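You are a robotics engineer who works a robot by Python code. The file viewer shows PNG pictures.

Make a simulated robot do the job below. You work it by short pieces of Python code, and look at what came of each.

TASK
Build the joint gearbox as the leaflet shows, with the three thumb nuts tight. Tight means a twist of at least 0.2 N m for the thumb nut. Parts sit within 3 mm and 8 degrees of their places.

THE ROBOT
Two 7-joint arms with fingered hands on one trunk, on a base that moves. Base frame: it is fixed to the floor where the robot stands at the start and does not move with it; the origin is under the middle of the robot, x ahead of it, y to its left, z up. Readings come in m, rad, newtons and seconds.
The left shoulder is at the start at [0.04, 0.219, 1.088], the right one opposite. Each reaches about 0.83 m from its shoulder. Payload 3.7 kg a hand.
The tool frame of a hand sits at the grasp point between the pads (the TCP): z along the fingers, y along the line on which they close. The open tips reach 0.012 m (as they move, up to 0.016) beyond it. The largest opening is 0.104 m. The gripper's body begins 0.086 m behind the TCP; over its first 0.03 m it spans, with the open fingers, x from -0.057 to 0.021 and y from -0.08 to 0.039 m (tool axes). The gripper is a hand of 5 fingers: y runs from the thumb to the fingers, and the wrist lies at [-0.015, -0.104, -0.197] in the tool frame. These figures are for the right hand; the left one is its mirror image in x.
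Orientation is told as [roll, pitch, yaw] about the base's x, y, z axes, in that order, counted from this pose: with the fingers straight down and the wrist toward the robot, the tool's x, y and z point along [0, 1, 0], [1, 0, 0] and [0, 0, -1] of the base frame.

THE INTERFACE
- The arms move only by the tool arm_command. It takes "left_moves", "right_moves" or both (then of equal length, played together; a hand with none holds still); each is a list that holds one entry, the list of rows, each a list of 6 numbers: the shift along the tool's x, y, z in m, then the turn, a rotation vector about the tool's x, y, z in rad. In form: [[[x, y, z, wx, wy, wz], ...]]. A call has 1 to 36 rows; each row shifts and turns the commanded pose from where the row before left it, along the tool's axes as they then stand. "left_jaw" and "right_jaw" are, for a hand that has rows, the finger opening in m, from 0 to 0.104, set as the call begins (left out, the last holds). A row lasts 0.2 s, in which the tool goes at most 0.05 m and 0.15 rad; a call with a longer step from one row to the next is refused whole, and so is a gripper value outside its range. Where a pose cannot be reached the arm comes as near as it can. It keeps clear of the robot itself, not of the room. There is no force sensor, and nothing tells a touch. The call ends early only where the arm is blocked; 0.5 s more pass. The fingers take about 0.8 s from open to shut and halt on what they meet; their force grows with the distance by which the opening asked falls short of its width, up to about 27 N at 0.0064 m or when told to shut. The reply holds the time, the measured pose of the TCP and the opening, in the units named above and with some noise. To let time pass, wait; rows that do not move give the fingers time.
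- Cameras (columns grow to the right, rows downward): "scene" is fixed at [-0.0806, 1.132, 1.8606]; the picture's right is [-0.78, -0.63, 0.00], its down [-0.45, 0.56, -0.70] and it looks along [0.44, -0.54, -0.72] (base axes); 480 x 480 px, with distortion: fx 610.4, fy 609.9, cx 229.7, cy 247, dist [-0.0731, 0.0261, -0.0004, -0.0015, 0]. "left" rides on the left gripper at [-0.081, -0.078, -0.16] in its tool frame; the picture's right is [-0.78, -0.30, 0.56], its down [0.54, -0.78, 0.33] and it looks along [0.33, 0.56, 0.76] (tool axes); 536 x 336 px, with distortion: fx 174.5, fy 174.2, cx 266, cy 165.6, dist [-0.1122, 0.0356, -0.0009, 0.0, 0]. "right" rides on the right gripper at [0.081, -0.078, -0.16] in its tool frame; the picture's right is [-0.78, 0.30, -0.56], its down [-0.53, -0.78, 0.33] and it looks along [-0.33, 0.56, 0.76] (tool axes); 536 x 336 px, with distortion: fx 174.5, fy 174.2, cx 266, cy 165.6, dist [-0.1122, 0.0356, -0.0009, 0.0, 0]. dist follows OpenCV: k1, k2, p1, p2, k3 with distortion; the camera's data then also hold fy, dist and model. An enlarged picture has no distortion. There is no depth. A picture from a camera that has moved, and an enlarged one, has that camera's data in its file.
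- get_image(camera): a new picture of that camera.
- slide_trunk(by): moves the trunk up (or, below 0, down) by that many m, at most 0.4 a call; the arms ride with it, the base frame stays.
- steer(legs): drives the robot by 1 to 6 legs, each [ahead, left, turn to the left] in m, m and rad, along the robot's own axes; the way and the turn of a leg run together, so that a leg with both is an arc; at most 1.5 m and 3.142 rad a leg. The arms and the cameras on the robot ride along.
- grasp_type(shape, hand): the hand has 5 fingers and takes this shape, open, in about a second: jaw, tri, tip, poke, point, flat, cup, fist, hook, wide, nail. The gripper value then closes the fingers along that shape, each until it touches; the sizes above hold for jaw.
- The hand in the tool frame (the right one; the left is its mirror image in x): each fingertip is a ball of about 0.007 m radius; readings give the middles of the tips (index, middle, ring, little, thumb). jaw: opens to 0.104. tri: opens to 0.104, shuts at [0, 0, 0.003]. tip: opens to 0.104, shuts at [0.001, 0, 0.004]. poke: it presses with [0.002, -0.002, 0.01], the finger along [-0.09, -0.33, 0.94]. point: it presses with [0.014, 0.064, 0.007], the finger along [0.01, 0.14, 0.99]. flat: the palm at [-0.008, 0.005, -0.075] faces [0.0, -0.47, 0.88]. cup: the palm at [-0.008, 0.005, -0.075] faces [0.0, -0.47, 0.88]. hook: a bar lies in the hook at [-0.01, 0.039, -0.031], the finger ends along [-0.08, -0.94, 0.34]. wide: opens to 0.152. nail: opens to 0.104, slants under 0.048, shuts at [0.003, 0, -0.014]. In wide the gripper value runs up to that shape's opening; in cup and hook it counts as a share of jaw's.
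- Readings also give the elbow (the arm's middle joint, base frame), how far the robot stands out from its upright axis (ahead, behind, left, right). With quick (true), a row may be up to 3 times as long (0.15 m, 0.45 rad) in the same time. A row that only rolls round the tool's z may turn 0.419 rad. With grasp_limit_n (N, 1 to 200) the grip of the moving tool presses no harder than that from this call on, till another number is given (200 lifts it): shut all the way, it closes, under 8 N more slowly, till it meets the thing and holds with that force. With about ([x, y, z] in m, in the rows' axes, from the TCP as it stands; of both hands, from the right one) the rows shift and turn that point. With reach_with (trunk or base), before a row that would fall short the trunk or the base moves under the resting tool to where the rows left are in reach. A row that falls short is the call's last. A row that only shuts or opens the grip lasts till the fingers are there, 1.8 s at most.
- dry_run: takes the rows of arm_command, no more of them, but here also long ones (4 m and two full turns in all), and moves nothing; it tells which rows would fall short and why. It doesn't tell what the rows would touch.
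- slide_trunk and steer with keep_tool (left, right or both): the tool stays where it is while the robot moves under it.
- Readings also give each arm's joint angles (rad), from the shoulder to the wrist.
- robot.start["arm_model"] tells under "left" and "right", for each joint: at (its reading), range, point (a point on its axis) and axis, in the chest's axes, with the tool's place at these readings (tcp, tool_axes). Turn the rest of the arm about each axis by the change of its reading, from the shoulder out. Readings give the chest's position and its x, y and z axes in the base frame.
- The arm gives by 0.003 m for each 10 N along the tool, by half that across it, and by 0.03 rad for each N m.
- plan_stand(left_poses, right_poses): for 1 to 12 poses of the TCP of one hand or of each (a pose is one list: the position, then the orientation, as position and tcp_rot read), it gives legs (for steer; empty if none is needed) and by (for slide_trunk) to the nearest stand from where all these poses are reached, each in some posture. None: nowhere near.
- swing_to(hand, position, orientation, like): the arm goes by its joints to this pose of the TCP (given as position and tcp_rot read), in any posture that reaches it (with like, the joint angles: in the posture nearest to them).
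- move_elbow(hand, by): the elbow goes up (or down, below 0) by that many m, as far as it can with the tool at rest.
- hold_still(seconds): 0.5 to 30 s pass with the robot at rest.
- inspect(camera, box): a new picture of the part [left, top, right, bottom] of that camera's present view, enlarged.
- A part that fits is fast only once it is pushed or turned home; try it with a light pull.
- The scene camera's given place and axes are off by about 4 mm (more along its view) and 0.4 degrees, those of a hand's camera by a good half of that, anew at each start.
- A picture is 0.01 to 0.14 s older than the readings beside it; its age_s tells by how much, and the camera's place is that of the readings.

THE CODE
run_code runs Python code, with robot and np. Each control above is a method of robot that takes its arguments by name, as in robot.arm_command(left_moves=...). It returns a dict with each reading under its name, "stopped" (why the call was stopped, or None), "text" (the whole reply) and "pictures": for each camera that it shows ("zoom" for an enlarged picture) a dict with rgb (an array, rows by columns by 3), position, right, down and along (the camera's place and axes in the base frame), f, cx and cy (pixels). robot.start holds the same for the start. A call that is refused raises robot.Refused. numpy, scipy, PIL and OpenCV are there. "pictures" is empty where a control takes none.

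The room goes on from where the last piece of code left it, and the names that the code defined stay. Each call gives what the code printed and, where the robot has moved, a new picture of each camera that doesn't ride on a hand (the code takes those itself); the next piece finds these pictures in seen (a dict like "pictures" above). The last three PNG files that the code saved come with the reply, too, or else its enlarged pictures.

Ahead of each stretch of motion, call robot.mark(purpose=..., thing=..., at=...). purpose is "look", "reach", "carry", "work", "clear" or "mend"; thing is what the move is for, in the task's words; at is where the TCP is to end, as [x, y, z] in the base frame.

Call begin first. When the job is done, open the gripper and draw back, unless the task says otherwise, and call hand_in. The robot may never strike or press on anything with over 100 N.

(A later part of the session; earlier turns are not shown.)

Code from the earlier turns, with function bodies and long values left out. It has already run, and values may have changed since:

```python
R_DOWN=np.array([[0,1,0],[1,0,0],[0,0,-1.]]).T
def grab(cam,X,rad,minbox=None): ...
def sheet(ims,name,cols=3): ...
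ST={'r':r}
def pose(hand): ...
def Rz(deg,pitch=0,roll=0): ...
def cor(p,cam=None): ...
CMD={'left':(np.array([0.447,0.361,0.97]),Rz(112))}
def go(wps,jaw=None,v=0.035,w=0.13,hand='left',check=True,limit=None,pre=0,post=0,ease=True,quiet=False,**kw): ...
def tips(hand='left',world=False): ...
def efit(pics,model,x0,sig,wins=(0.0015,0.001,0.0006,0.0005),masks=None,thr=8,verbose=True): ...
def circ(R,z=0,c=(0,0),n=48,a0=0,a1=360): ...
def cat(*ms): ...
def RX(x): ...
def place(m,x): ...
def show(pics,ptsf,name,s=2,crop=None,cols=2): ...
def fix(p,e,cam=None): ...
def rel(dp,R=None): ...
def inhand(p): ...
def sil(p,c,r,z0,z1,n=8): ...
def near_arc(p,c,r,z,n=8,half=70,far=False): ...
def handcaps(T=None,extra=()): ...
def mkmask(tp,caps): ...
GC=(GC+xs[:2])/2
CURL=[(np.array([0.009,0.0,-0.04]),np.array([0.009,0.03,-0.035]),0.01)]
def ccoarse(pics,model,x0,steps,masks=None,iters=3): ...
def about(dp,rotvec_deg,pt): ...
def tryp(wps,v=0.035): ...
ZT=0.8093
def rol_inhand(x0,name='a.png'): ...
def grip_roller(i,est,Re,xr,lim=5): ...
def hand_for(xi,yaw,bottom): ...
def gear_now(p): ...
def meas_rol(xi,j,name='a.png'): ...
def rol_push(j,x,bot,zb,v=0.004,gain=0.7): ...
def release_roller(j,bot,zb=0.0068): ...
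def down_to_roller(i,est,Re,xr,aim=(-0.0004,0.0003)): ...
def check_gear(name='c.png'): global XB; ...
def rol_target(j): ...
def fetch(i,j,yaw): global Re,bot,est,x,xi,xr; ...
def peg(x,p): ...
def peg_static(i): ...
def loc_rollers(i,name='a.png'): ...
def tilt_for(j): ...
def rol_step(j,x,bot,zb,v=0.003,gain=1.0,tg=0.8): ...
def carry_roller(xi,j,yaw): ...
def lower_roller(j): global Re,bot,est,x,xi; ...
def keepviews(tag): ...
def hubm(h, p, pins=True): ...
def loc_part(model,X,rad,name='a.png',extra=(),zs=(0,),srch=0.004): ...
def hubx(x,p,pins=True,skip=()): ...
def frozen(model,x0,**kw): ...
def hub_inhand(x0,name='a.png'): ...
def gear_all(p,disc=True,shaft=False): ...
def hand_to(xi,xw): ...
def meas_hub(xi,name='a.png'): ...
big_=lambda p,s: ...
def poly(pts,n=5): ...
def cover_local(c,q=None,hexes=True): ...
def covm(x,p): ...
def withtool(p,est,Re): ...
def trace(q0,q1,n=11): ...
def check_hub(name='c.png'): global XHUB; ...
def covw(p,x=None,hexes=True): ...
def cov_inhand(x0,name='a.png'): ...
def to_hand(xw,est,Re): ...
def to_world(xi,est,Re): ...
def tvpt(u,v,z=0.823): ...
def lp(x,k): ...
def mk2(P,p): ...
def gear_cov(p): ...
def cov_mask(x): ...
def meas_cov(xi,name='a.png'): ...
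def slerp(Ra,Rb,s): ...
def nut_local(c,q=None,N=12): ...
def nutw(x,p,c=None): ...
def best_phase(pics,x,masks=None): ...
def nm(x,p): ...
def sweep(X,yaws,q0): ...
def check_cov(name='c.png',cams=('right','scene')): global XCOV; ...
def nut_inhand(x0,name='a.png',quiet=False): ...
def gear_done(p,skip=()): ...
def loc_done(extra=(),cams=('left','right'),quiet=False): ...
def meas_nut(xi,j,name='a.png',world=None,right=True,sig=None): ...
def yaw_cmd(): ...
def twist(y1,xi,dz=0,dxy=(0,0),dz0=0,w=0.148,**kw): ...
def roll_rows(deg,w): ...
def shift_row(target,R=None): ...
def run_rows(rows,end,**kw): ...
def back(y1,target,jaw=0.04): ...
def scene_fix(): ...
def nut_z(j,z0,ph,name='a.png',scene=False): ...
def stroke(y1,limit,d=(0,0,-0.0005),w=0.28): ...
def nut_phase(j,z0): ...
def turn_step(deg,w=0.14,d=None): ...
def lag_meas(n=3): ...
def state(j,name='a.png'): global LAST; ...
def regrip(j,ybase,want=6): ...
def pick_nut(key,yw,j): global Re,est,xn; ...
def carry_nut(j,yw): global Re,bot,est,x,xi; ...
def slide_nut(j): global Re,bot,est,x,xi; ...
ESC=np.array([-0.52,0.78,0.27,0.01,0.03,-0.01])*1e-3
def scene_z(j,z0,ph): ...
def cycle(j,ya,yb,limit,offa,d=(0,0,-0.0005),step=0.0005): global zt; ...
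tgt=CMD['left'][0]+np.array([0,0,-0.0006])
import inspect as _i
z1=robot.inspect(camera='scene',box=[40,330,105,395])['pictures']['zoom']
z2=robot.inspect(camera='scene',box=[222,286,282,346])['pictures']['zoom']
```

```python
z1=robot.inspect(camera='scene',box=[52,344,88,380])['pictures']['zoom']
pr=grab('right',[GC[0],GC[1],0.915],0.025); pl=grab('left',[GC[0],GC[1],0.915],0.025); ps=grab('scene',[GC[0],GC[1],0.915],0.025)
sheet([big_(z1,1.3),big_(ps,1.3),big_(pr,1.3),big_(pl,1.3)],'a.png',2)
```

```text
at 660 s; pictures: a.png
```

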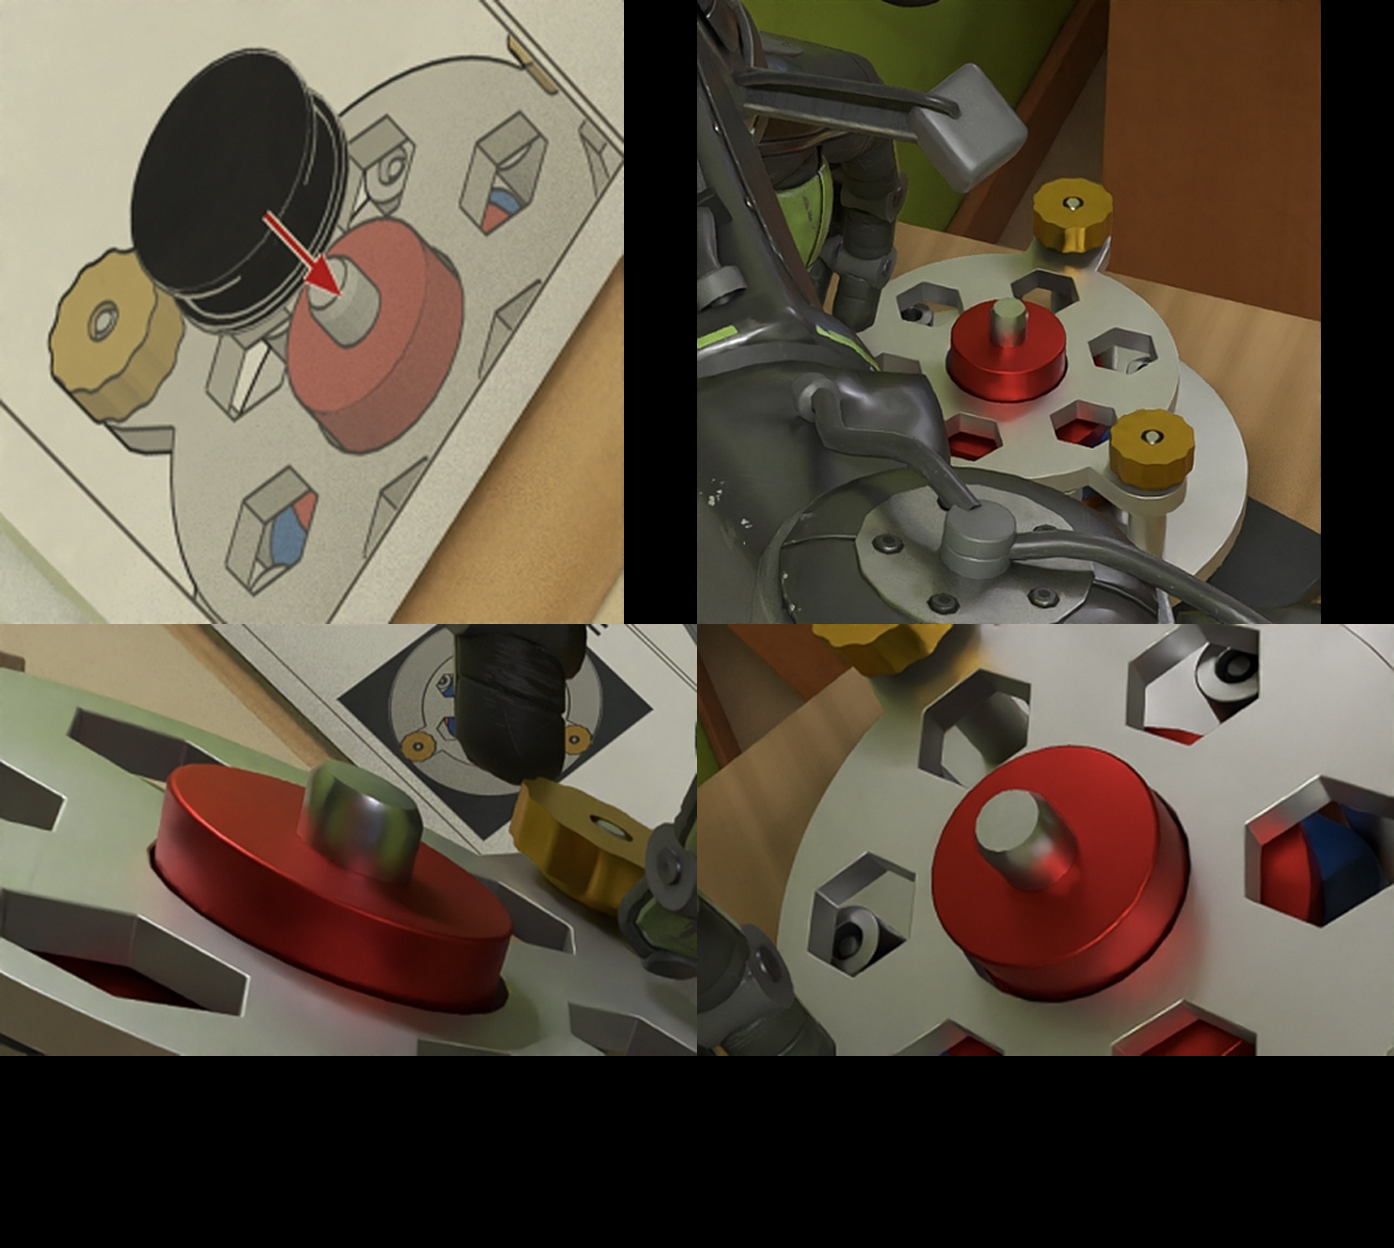

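```python
g=loc_done([(np.array([0,0,0.002]),np.array([0,0,0.008]),0.014)])
pl=fix(grab('left',[GC[0],GC[1],0.915],0.025),g['left']); pr=fix(grab('right',[GC[0],GC[1],0.915],0.025),g['right'])
psf,es=scene_fix(); ps=fix(grab('scene',[GC[0],GC[1],0.915],0.025),es)
def shaft(x,p):
    c=x[:2]; return cat(circ(x[3],x[2],c,32), sil(p,c,x[4],x[5]+0.001,x[2]-0.004,8), near_arc(p,c,x[4],x[5],10), circ(x[6],x[5],c,48))
x0=np.array([GC[0]-0.0005,GC[1],0.9236,0.0048,0.0058,0.9122,0.0179])
XS=efit([pl,pr,ps],shaft,x0,[.001,.001,.001,.0007,.0004,.0007,.0003],wins=(0.001,0.0007,0.0005))
show([pl,pr,ps],lambda p:shaft(XS,p)[0],'a.png',s=1.3)
def knob(x,p):
    c=x[:2]; return cat(circ(x[3],x[2],c,60), near_arc(p,c,x[3],ZT+0.0002,24,half=80))
pk=fix(grab('scene',[0.3897,0.467,0.82],0.03),ESC) if np.ndim(ESC)==1 and len(ESC)==6 else None
print(ESC,es)
XK=efit([pk],knob,[0.3897,0.467,0.824,0.0218],[.002,.002,.001,.001])
show([pk],lambda p:knob(XK,p)[0],'b.png',s=1.5)
```

```text
true [0.6366 0.2767 0.9131] true-cmd mm [-0.3  0.  -1.9] rot [-0.56 -0.02  0.26] true-read [-0.8 -0.5 -2.8]
fit [0.5923 0.2264 0.9236 0.0048 0.0059 0.9123 0.0177] sd(e-3) [0.03 0.05 0.05 0.05 0.04 0.06 0.04] inl [0.89, 0.71, 0.75]
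[-0.0005  0.0008  0.0003  0.      0.     -0.    ] [-0.0004  0.0004 -0.0002  0.      0.     -0.    ]
fit [0.3927 0.4678 0.8238 0.0218] sd(e-3) [0.1  0.12 0.22 0.06] inl [0.87]
at 660 s; pictures: a.png, b.png
```

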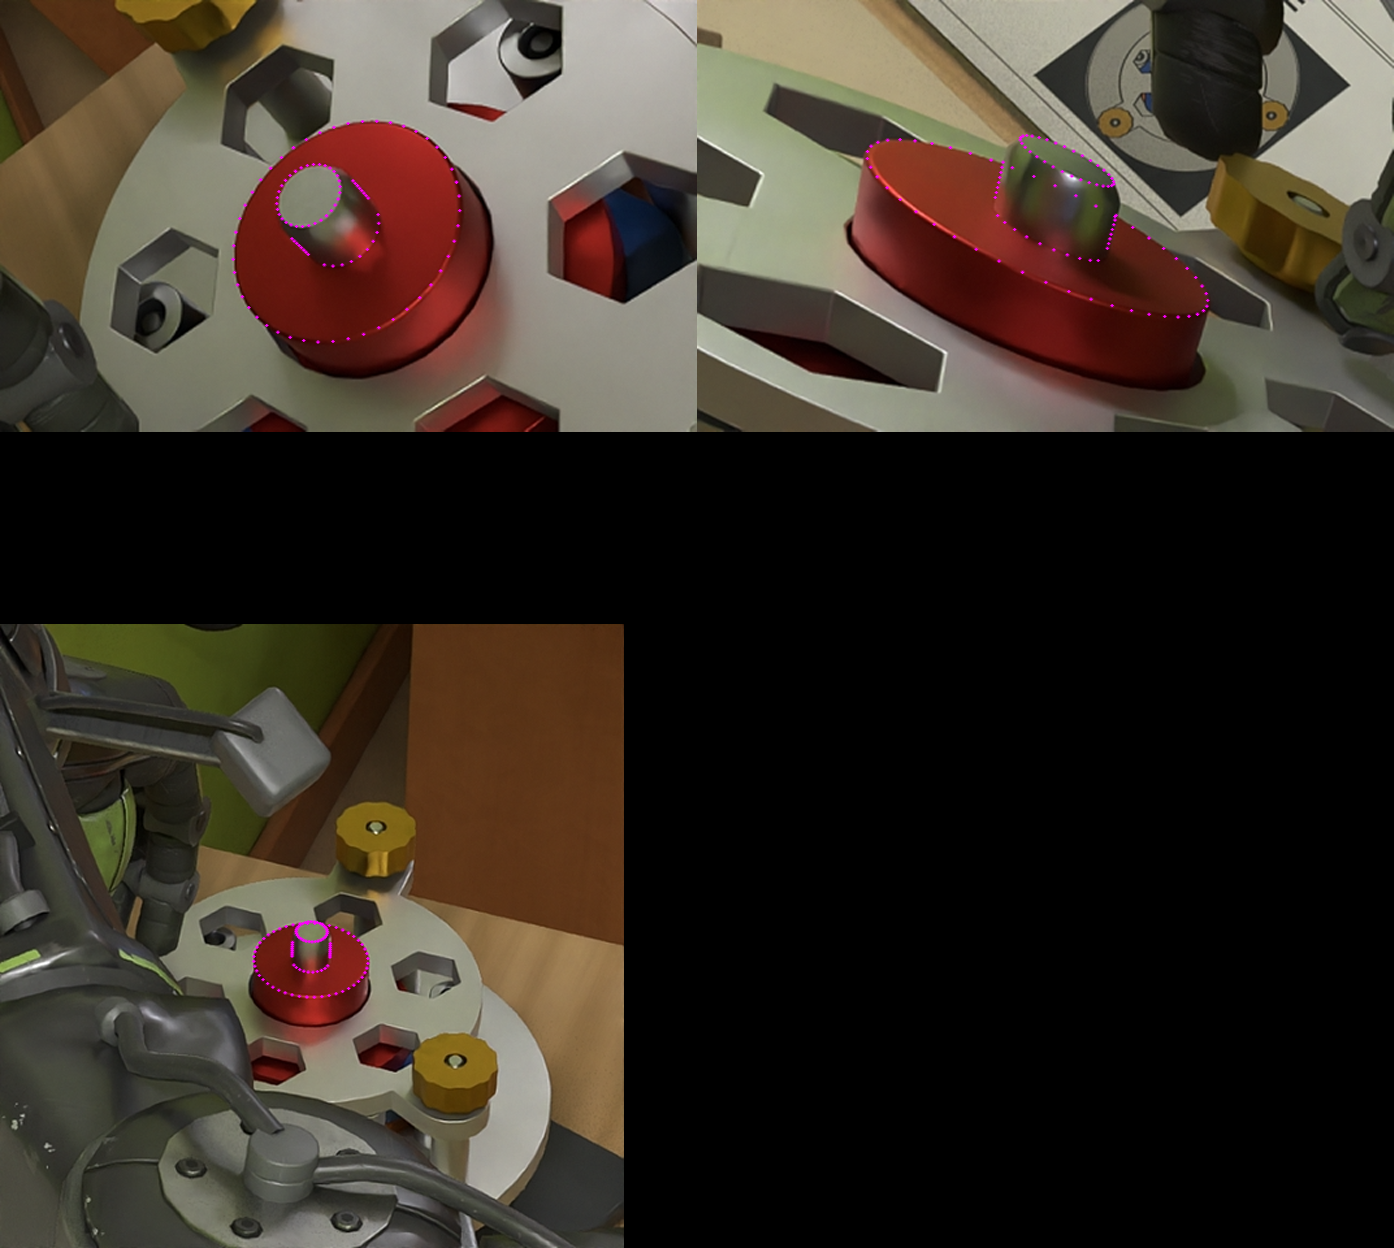

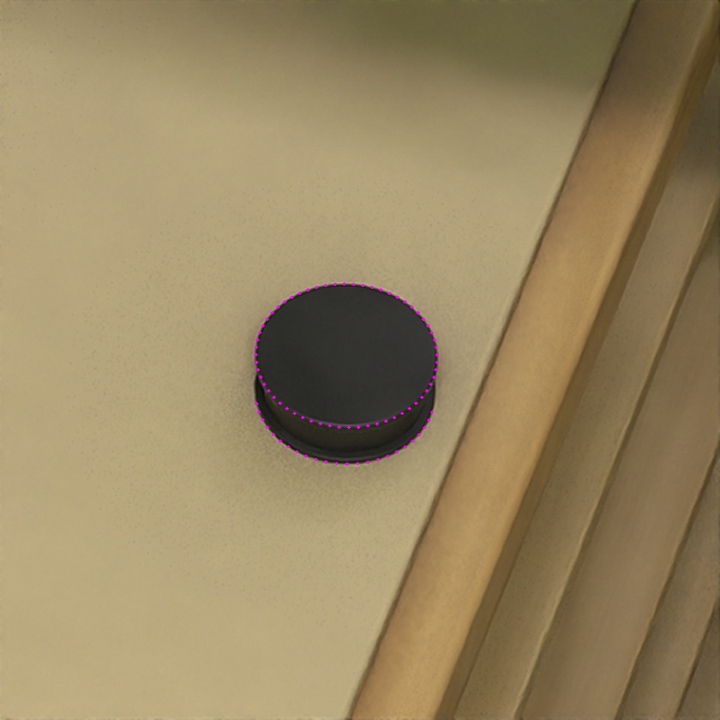

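```python
print(pr['position'], pl['position'])
p0=CMD['left'][0]; KN=XK[:2].copy()
for y in(-72,-55,-40,-25,-10,0):
    wps=[(p0+[0,0,0.035],Rz(-72)),(np.r_[0.52,0.37,0.965],Rz((-72+y)/2)),(np.r_[KN+[0.01,-0.008],0.89],Rz(y)),(np.r_[KN,0.855],Rz(y)),(np.r_[KN,0.822],Rz(y))]
    print(y,tryp(wps))
print(ST['r']['left_joint angles'], [j['range'] for j in robot.start['arm_model']['left']['joints']] if 'joints' in robot.start['arm_model']['left'] else robot.start['arm_model']['left'].keys())
```

```text
[ 0.5303 -0.0328  1.024 ] [0.5356 0.3256 1.0714]
-72 every row is in reach
-55 every row is in reach
-40 every row is in reach
-25 every row is in reach
-10 every row is in reach
0 left hand would fall short: row 12, 13 (row 12: joint 4 at its end (1 is at the shoulder); short by 0.007 m and 0.035 rad; the last pose is in reach with the trunk moved by 0.05 m; with reach_with the
[1.716, 0.613, -1.745, 1.267, 2.136, -1.005, -0.749] dict_keys(['at', 'range', 'point', 'axis', 'slides', 'tcp', 'tool_axes'])
at 660 s; pictures: scene
```

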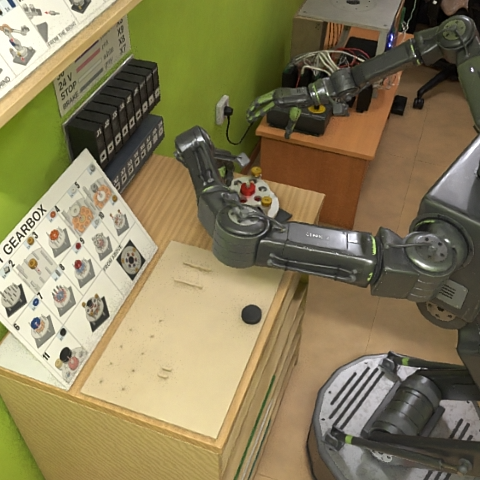

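```python
YK=-25
robot.mark(purpose='reach',thing='black pulley',at=[float(KN[0]),float(KN[1]),0.823])
wps=[(p0+[0,0,0.032],Rz(-72)),(np.r_[0.61,0.305,0.965],Rz(-66)),(np.r_[0.50,0.39,0.95],Rz(-42)),(np.r_[KN+[0.014,-0.010],0.885],Rz(YK)),(np.r_[KN+[0.0006,0.0009],0.853],Rz(YK))]
go(wps,v=0.035)
def knobm(x,p):
    m=cat(circ(x[3],x[2],x[:2],60), near_arc(p,x[:2],x[3],x[2]-0.0145,24,half=70)); return m
mk=mkmask(pose('left'),handcaps(extra=CURL))
pk=cor(grab('left',[KN[0],KN[1],0.818],0.04))
x1=ccoarse([pk],knobm,np.r_[KN,0.8238,0.0218],[.003,.003,.0015,0.0001])
x1=efit([pk],knobm,x1,[.002,.002,.002,.0001],masks=mk)
print('knob - read TCP',((x1[:3]-pose('left')[0])*1000).round(1),'knob-cmd',((x1[:3]-CMD['left'][0])*1000).round(1))
show([pk],lambda p:knobm(x1,p)[0],'a.png',s=2)
```

```text
t 664.0 n 13 stop None pos [0.3935 0.4694 0.8532] err mm [0.2 0.7 0.2] rot err [-0.02 -0.05  0.25] w 0.0428 q [ 1.95  1.78 -2.07  2.41  1.26 -0.92  0.28]
fit [0.3951 0.4683 0.8234 0.0218] sd(e-3) [0.41 0.16 0.76 0.09] inl [0.68]
knob - read TCP [  1.6  -1.1 -29.8] knob-cmd [  1.8  -0.4 -29.6]
at 664 s; pictures: scene, a.png
```

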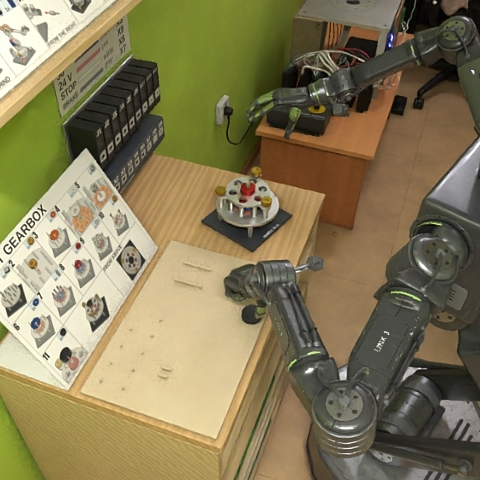

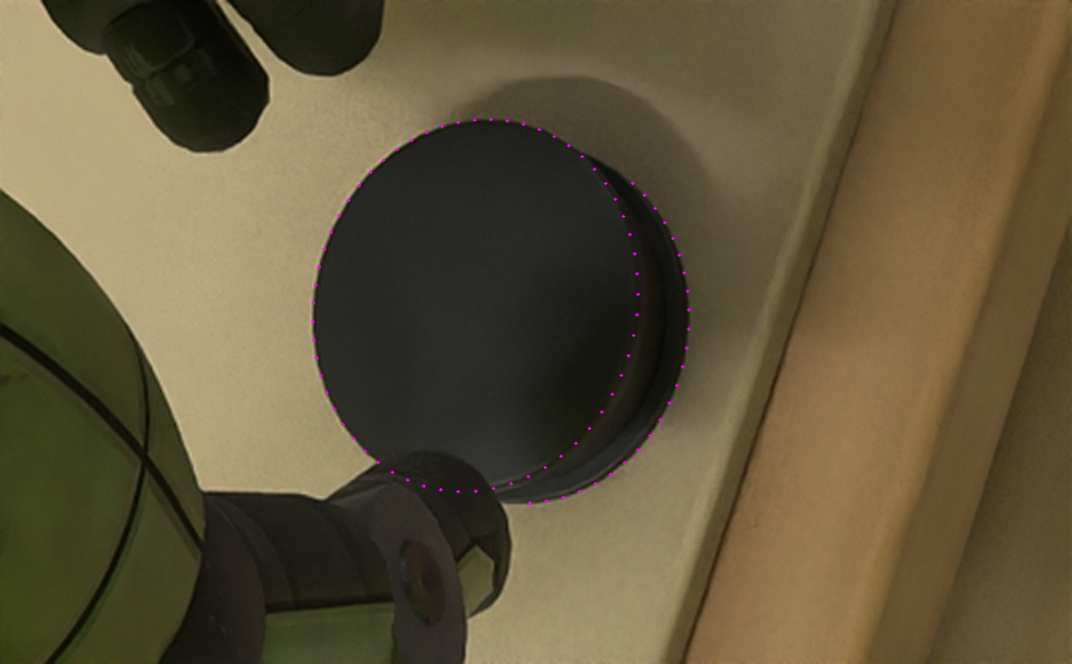

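```python
c0=CMD['left'][0]; tg=c0+np.array([0.0015,-0.0009,-0.0303])
go([(tg,Rz(YK))],jaw=0.062,v=0.009)
def knobh(x,p):
    R=RX(x); m=cat(circ(0.0218,0,(0,0),60))
    pc=R.T@(p['position']-x[:3]); a=np.degrees(np.arctan2(pc[1],pc[0]))
    m=cat(m,circ(0.0218,-0.0145,(0,0),24,a-70,a+70)); return place(m,x)
def knob_inhand(x0=None,name='a.png',tilt=0.0):
    p_,R_=pose('left'); p=cor(grab('left',p_+R_@[0,0,0.005],0.036)); q=inhand(p)
    T=tips(); caps=handcaps(extra=CURL); mk=mkmask((np.zeros(3),R_DOWN),caps)
    x0=np.array([0,0,0.001,0,0,0.]) if x0 is None else x0
    x=ccoarse([q],knobh,x0,[.0015,.0015,.001,0,tilt*0.5,tilt*0.5])
    x=efit([q],frozen(knobh,x),x,[.002,.002,.002,0,tilt,tilt],masks=mk,thr=5)
    show([q],lambda p:knobh(x,p)[0],name,s=2); print('in hand',(x[:3]*1000).round(1),np.degrees(x[4:]).round(1),'tips',(T[[0,1,4]]*1000).round(1).tolist()); return x,q
xk,qk=knob_inhand()
```

```text
t 665.3 n 5 stop None pos [0.3949 0.468  0.8223] err mm [ 0.1  0.2 -0.4] rot err [-0.02 -0.05  0.25] w 0.0615 q [ 1.89  1.75 -2.14  2.39  1.14 -0.81  0.33]
fit [-0.0014 -0.0002  0.0016  0.      0.      0.    ] sd(e-3) [0.18 0.14 0.33 0.   0.   0.  ] inl [0.73]
in hand [-1.4 -0.2  1.6] [0. 0.] tips [[-9.3, 37.6, 4.8], [9.1, 38.0, 4.6], [-1.2, -39.0, 2.9]]
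at 665 s; pictures: scene, a.png
```

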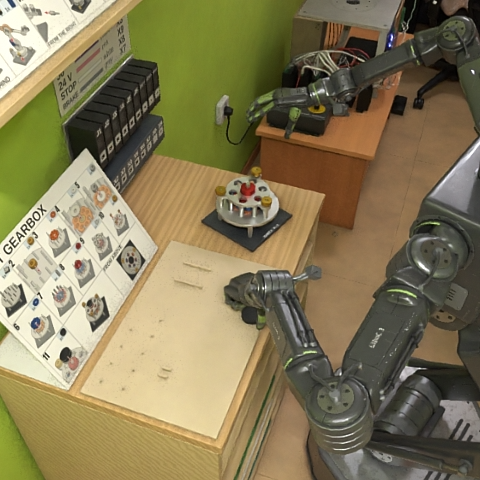

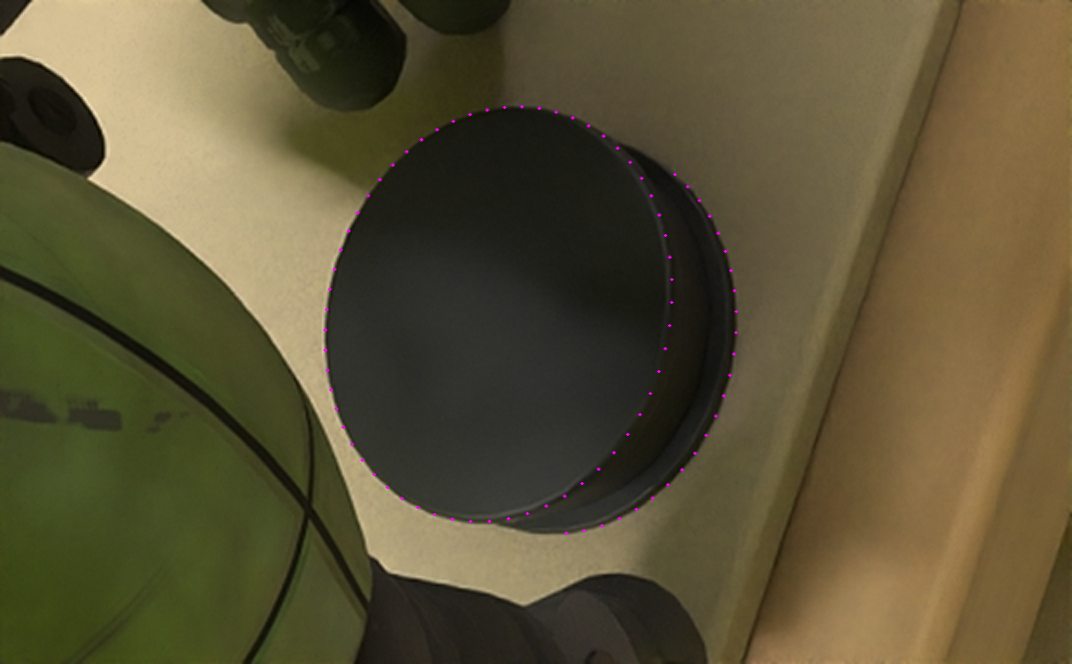

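```python
run_rows([[0.0]*6],CMD['left'],left_jaw=0.0,grasp_limit_n=14)
xk,qk=knob_inhand(xk,'a.png',tilt=0.02)
robot.mark(purpose='carry',thing='black pulley',at=[float(XS[0]),float(XS[1]),0.926])
go([rel([0,0,0.016])],v=0.008)
xk,qk=knob_inhand(xk,'b.png',tilt=0.03)
```

```text
t 666.8 n 1 stop None err [-0.   0.2 -0.2] rot err [-0.02 -0.05  0.25] w 0.0364 q [ 1.89  1.75 -2.14  2.39  1.14 -0.81  0.33] [3.665, -0.349]
fit [-0.0002 -0.0004  0.0041  0.     -0.0013 -0.0129] sd(e-3) [ 0.35  0.23  0.59  0.    8.68 14.39] inl [0.42]
in hand [-0.2 -0.4  4.1] [-0.1 -0.7] tips [[-9.5, 22.9, 4.3], [7.5, 24.5, 2.3], [0.2, -26.0, 1.8]]
t 668.1 n 4 stop None pos [0.3941 0.4677 0.8375] err mm [-0.7 -0.1 -1.2] rot err [-0.02 -0.05  0.25] w 0.0348 q [ 1.9   1.76 -2.09  2.4   1.2  -0.86  0.31]
fit [ 0.0005  0.0003  0.0058  0.     -0.0272  0.045 ] sd(e-3) [ 0.32  0.25  0.64  0.    8.92 18.91] inl [0.4]
in hand [0.5 0.3 5.8] [-1.6  2.6] tips [[-9.1, 22.3, 4.3], [9.4, 21.9, 2.9], [-0.2, -25.2, 3.1]]
at 668 s; pictures: scene, a.png, b.png
```

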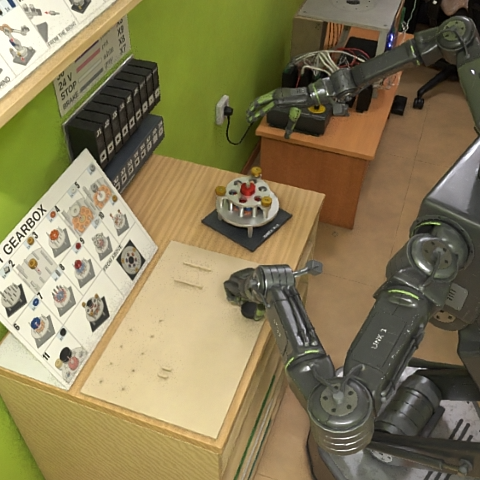

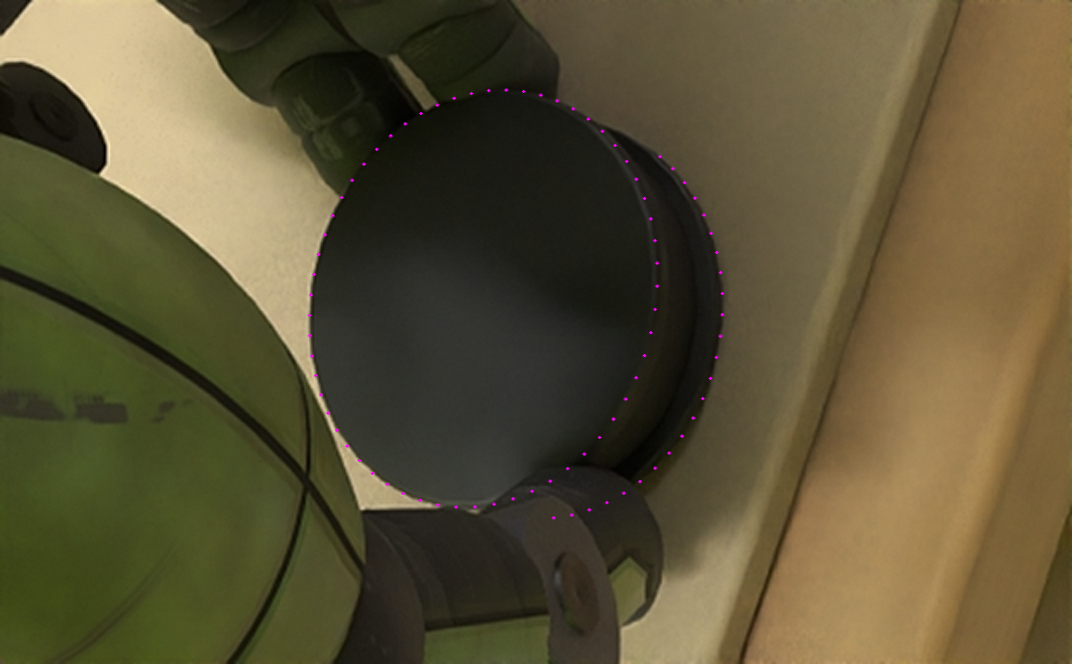

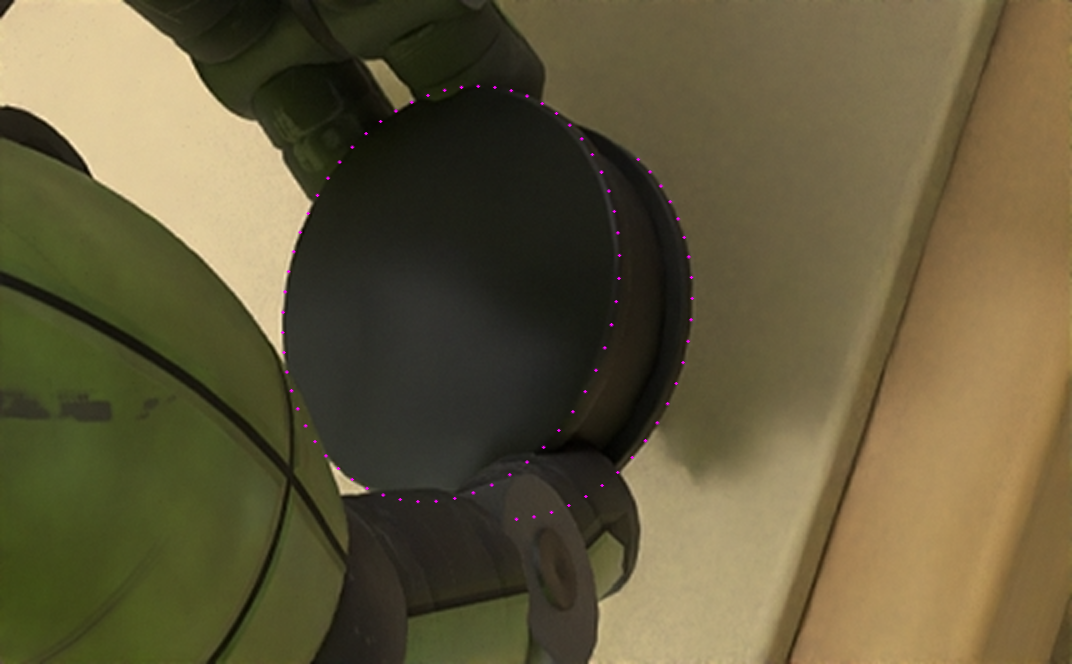

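```python
c0=CMD['left'][0]; SH=XS[:2].copy()
wps=[(c0+[0.02,-0.02,0.05],Rz(YK)),(np.r_[0.49,0.35,0.952],Rz(YK)),(np.r_[SH+[-0.02,0.024],0.958],Rz(YK)),(np.r_[SH+[0.0003,0.0006],0.9405],Rz(YK))]
go(wps,v=0.03)
KCAP=[(np.array([0,0,-0.003]),np.array([0,0,0.006]),0.024)]
def meas_knob(x0=None,names=('a.png',)):
    g=loc_done(KCAP); est,Re=g['tool']
    X=est+[0,0,-0.004]
    pl=fix(grab('left',X,0.036),g['left']); pr=fix(grab('right',X,0.036),g['right'])
    psf,es=scene_fix(); ps=fix(grab('scene',X,0.036),es)
    return g,est,Re,pl,pr,ps
g,est,Re,pl,pr,ps=meas_knob()
xw=to_world(xk,est,Re); print(xw)
show([pl,pr,ps],lambda p:np.vstack([knobh(xw,p)[0],shaft(XS,p)[0]]),'a.png',s=1.5)
```

```text
t 671.8 n 14 stop None pos [0.594  0.2263 0.9411] err mm [ 1.4 -0.7  0.6] rot err [-0.02 -0.05  0.25] w 0.0344 q [ 1.92  0.6  -1.86  1.79  1.34 -0.96  0.88]
true [0.5919 0.2259 0.9389] true-cmd mm [-0.7 -1.1 -1.6] rot [-0.2  -0.22  0.18] true-read [-2.1 -0.4 -2.2]
[ 0.5925  0.226   0.9447 -0.4338 -0.0092  0.0484]
at 672 s; pictures: scene, a.png
```

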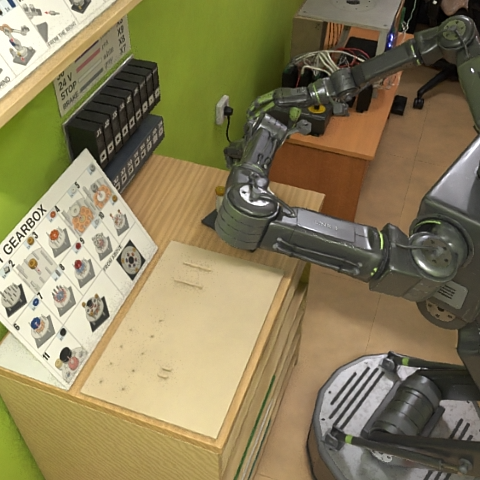

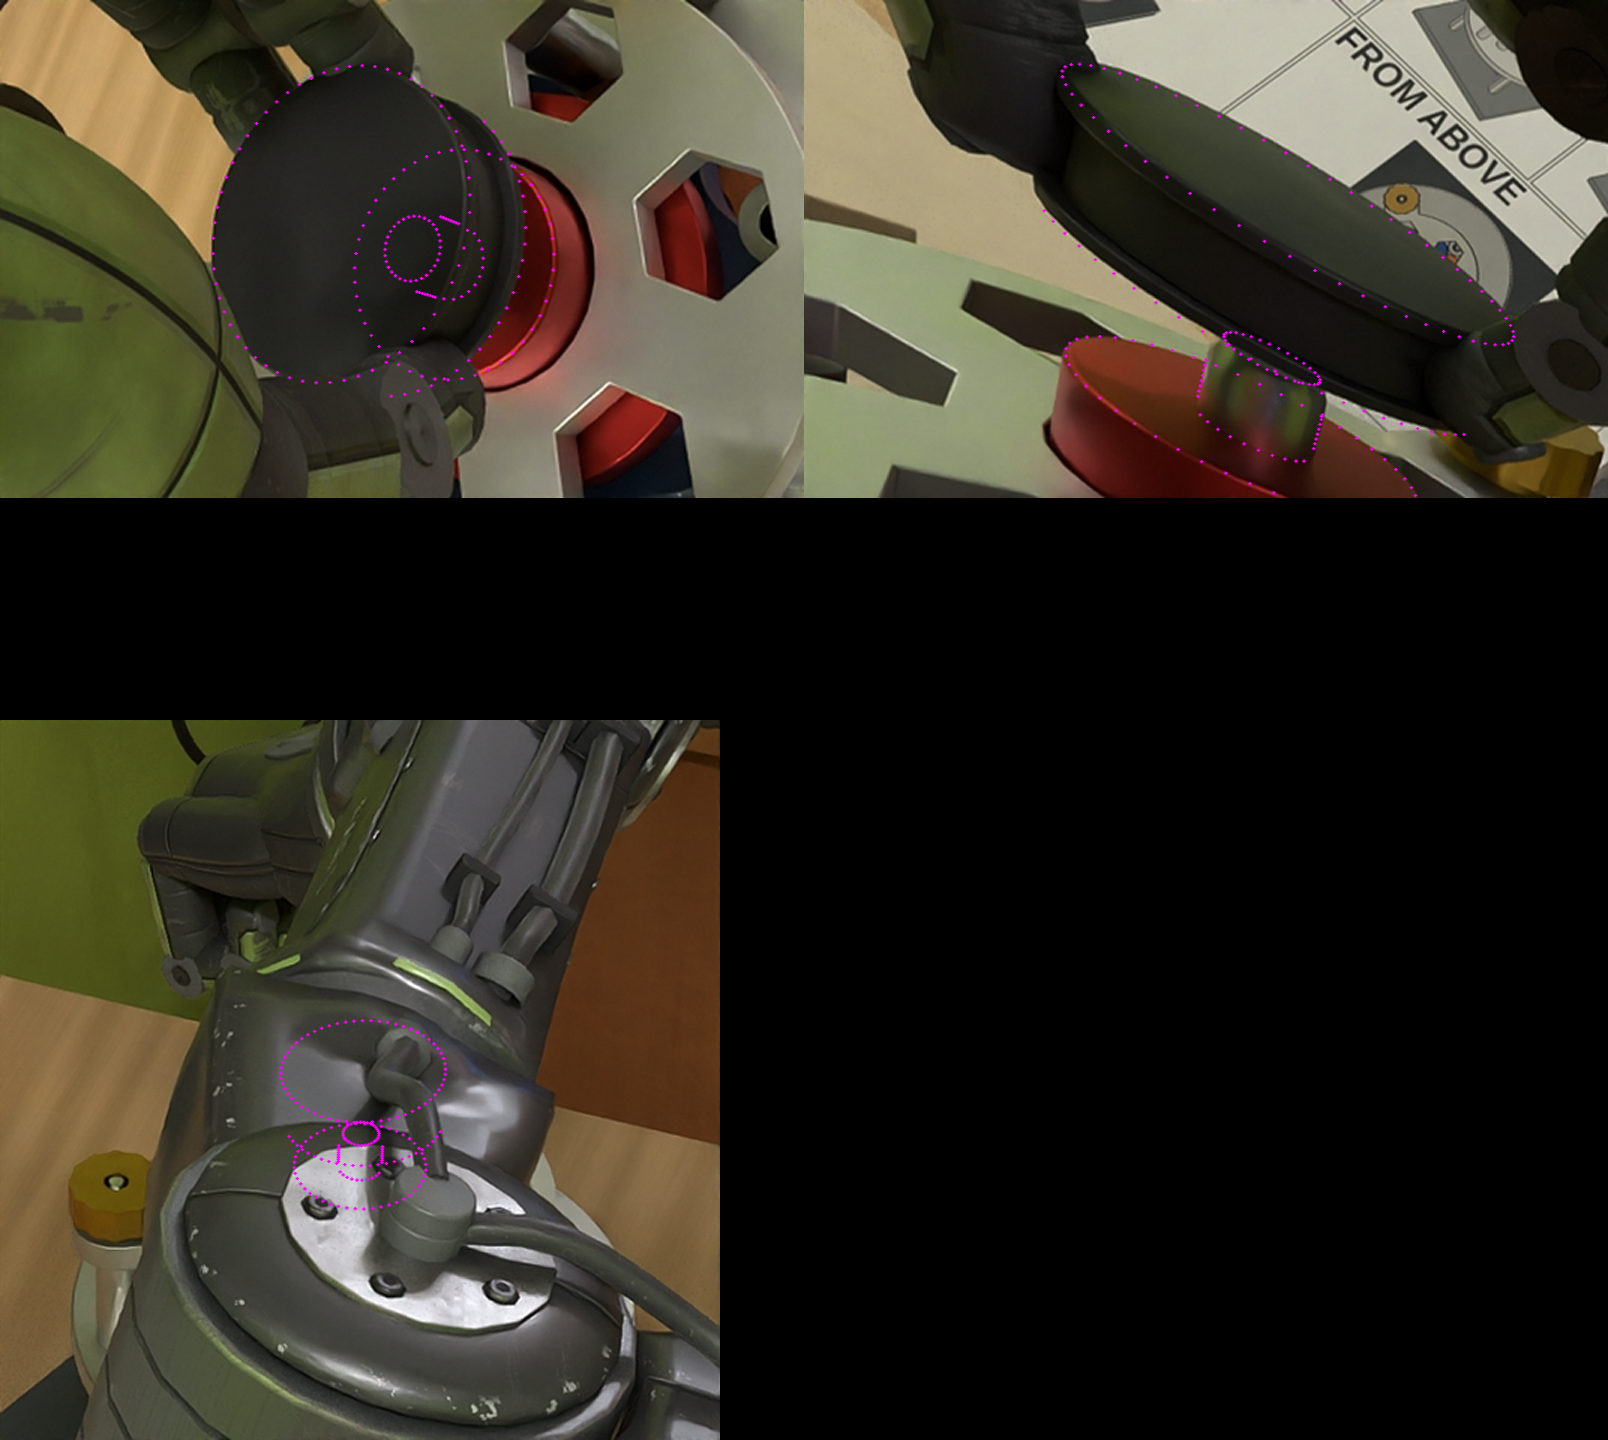

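```python
def knob7(x,p,x0=None):
    x0=x if x0 is None else x0
    R=RX(x0[:6]); pc=R.T@(p['position']-x0[:3]); a=np.degrees(np.arctan2(pc[1],pc[0]))
    if p.get('cam')=='right' or abs(p['position'][1])<0.12:
        m=cat(circ(x[6],0,(0,0),40,a+95,a+265),circ(x[6],-x[7],(0,0),40,a-80,a+80))
    else:
        m=cat(circ(x[6],0,(0,0),50,a+90,a+270),circ(x[6],0,(0,0),20,a-90,a+90),circ(x[6],-x[7],(0,0),24,a-70,a+70))
    return place(m,x[:6])
def fit_knob(pl,pr,xw,free=False,name='a.png'):
    T=tips(); caps=[(T[4],np.array([0,-0.04,-0.06]),0.0105),(np.array([0,-0.04,-0.06]),np.array([0,-0.03,-0.1]),0.018)]+[(T[i],np.array([T[i][0],0.045,-0.03]),0.0085) for i in(0,1)]
    mk=mkmask((est,Re),caps); x0=np.r_[xw[:6],KR,KH]
    x=efit([pl,pr],lambda x,p:knob7(x,p,x0),x0,[.002,.002,.002,0,.05,.05,0.0003*free,0.0006*free],wins=(0.0015,0.001,0.0007,0.0005),masks=mk,thr=6)
    show([pl,pr],lambda p:(lambda P:np.vstack([P[mk(P,p)],shaft(XS,p)[0][-48:]]))(knob7(x,p)[0]),name,s=1.8,cols=1)
    ax=RX(x[:6])@[0,0,1]; b=x[:3]-ax*x[7]
    print('bottom-shaft xy mm',((b[:2]-SH)*1000).round(2),'bottom above boss',round((b[2]-XS[5])*1000,2),'tilt deg',np.degrees(x[4:6]).round(2),'axis',ax.round(3))
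    return x,b,ax
KR,KH=0.0218,0.014
xq,b,ax=fit_knob(pl,pr,xw,True)
```

```text
fit [ 0.5923  0.226   0.9451 -0.4338 -0.0022  0.0471  0.0218  0.0143] sd(e-3) [0.09 0.1  0.15 0.   6.83 4.81 0.08 0.27] inl [0.45, 0.7]
bottom-shaft xy mm [-0.71 -0.42] bottom above boss 18.54 tilt deg [-0.12  2.7 ] axis [0.047 0.002 0.999]
at 672 s; pictures: a.png
```

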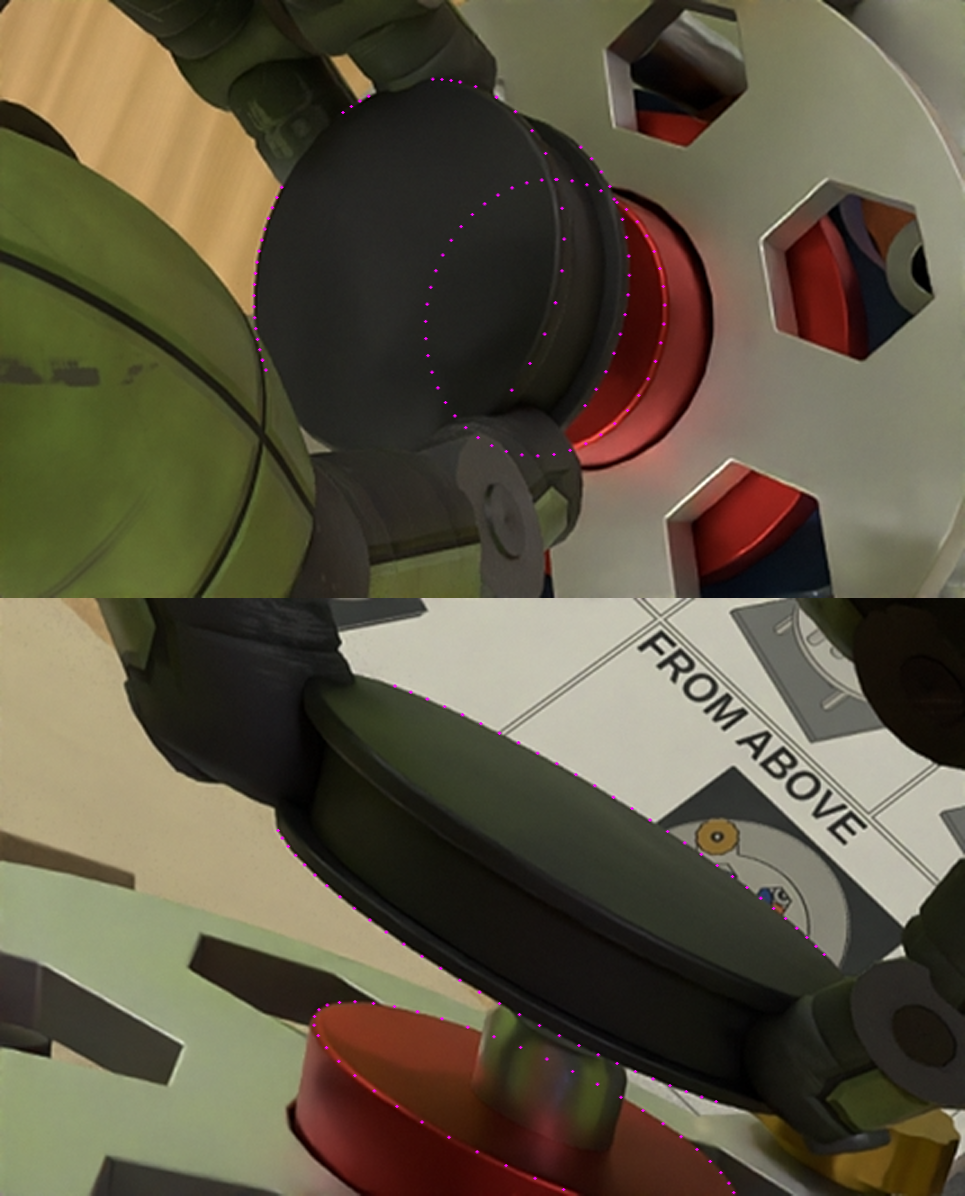

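```python
KH=0.0142; xi=to_hand(xq[:6],est,Re); print('in hand',xi)
d=np.r_[SH-b[:2],-0.0058]
go([about(d,-np.degrees([xq[4],xq[5],0]),b)],v=0.003,w=0.025)
def meas2(name='a.png'):
    global g,est,Re,pl,pr,xq,b,ax,xi
    g=loc_done(KCAP); est,Re=g['tool']; X=est+[0,0,-0.006]
    pl=fix(grab('left',X,0.036),g['left']); pr=fix(grab('right',X,0.036),g['right'])
    xq,b,ax=fit_knob(pl,pr,to_world(xi,est,Re),False,name); xi=to_hand(xq[:6],est,Re); print('in hand',(xi[:3]*1000).round(1),np.degrees(xi[4:]).round(1))
meas2()
```

```text
in hand [ 0.0003  0.0002  0.0062 -0.0011 -0.0202  0.0468]
t 672.7 n 2 stop None pos [0.5941 0.2264 0.9345] err mm [ 1.2 -1.  -0.2] rot err [-0.36  0.15  0.26] w 0.0344 q [ 1.92  0.61 -1.89  1.83  1.26 -0.93  0.95]
true [0.5927 0.2265 0.933 ] true-cmd mm [-0.2 -0.9 -1.7] rot [-0.28 -0.12  0.26] true-read [-1.4  0.1 -1.5]
fit [ 0.5923  0.2265  0.9399 -0.4328 -0.0056  0.0042  0.0218  0.0142] sd(e-3) [0.09 0.1  0.06 0.   2.54 4.31 0.   0.  ] inl [0.48, 0.72]
bottom-shaft xy mm [-0.07  0.09] bottom above boss 13.42 tilt deg [-0.32  0.24] axis [0.004 0.006 1.   ]
in hand [-0.1 -0.   6.9] [-1.4  2.7]
at 673 s; pictures: scene, a.png
```

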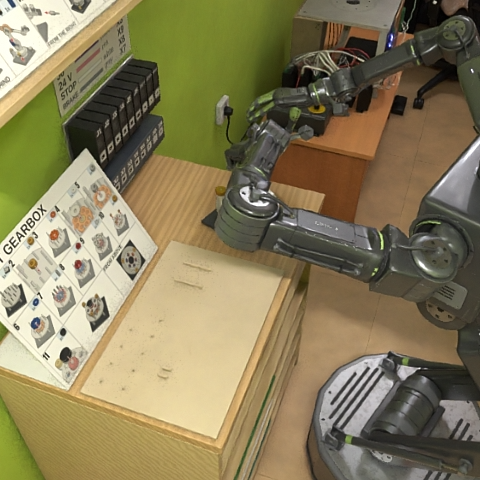

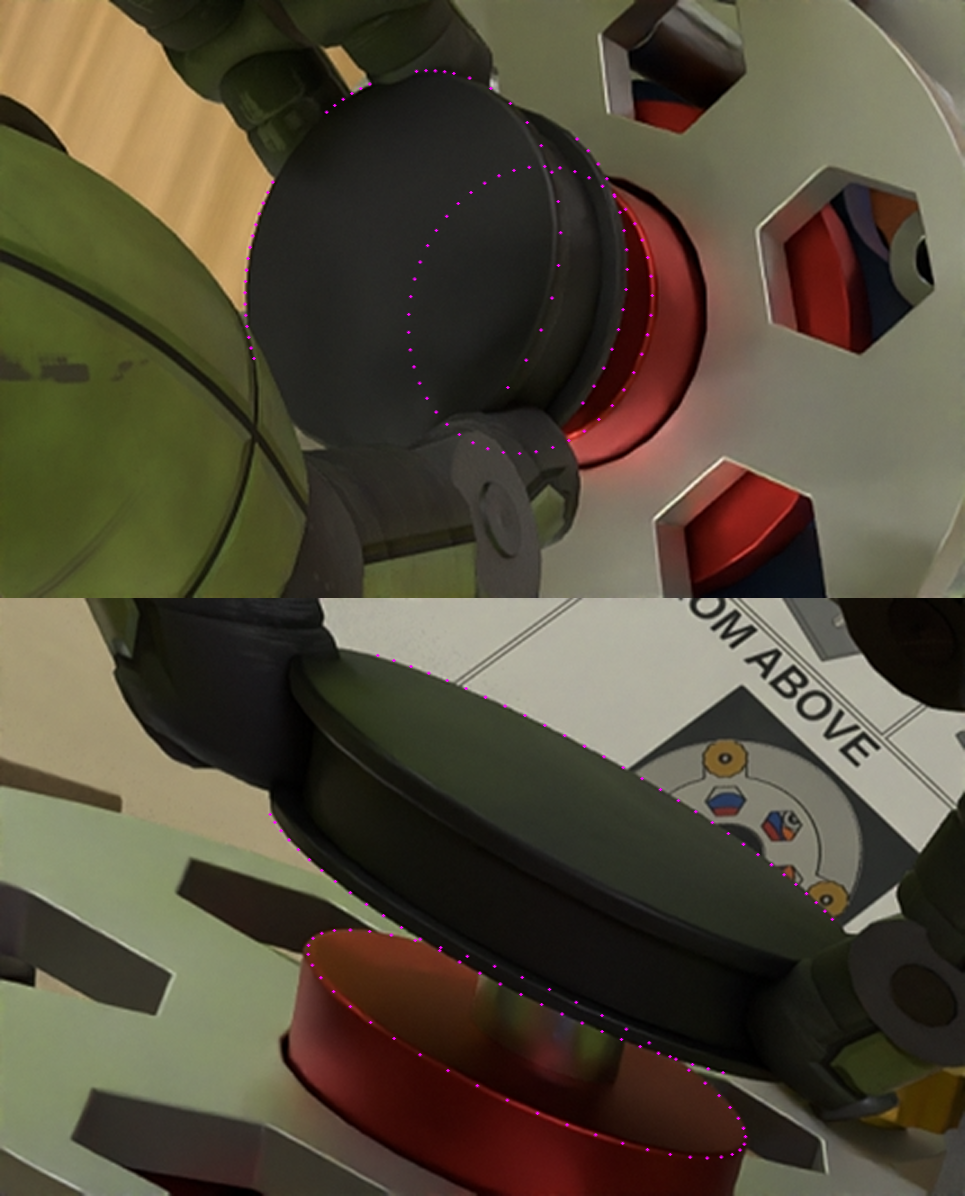

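```python
go([rel([0,0,-0.007])],v=0.002)
meas2()
```

```text
t 673.9 n 5 stop None pos [0.5936 0.2278 0.9282] err mm [0.7 0.4 0.5] rot err [-0.21  0.21  0.03] w 0.0342 q [ 1.91  0.61 -1.9   1.84  1.24 -0.92  0.96]
true [0.5919 0.2269 0.9267] true-cmd mm [-1.  -0.5 -1. ] rot [-0.27 -0.09  0.2 ] true-read [-1.7 -0.9 -1.5]
fit [ 0.5917  0.2269  0.9333 -0.4344 -0.0099  0.0049  0.0218  0.0142] sd(e-3) [0.1  0.1  0.07 0.   3.19 4.5  0.   0.  ] inl [0.45, 0.69]
bottom-shaft xy mm [-0.67  0.4 ] bottom above boss 6.86 tilt deg [-0.57  0.28] axis [0.005 0.01  1.   ]
in hand [0.1 0.  6.6] [-1.7  2.6]
at 674 s; pictures: scene, a.png
```

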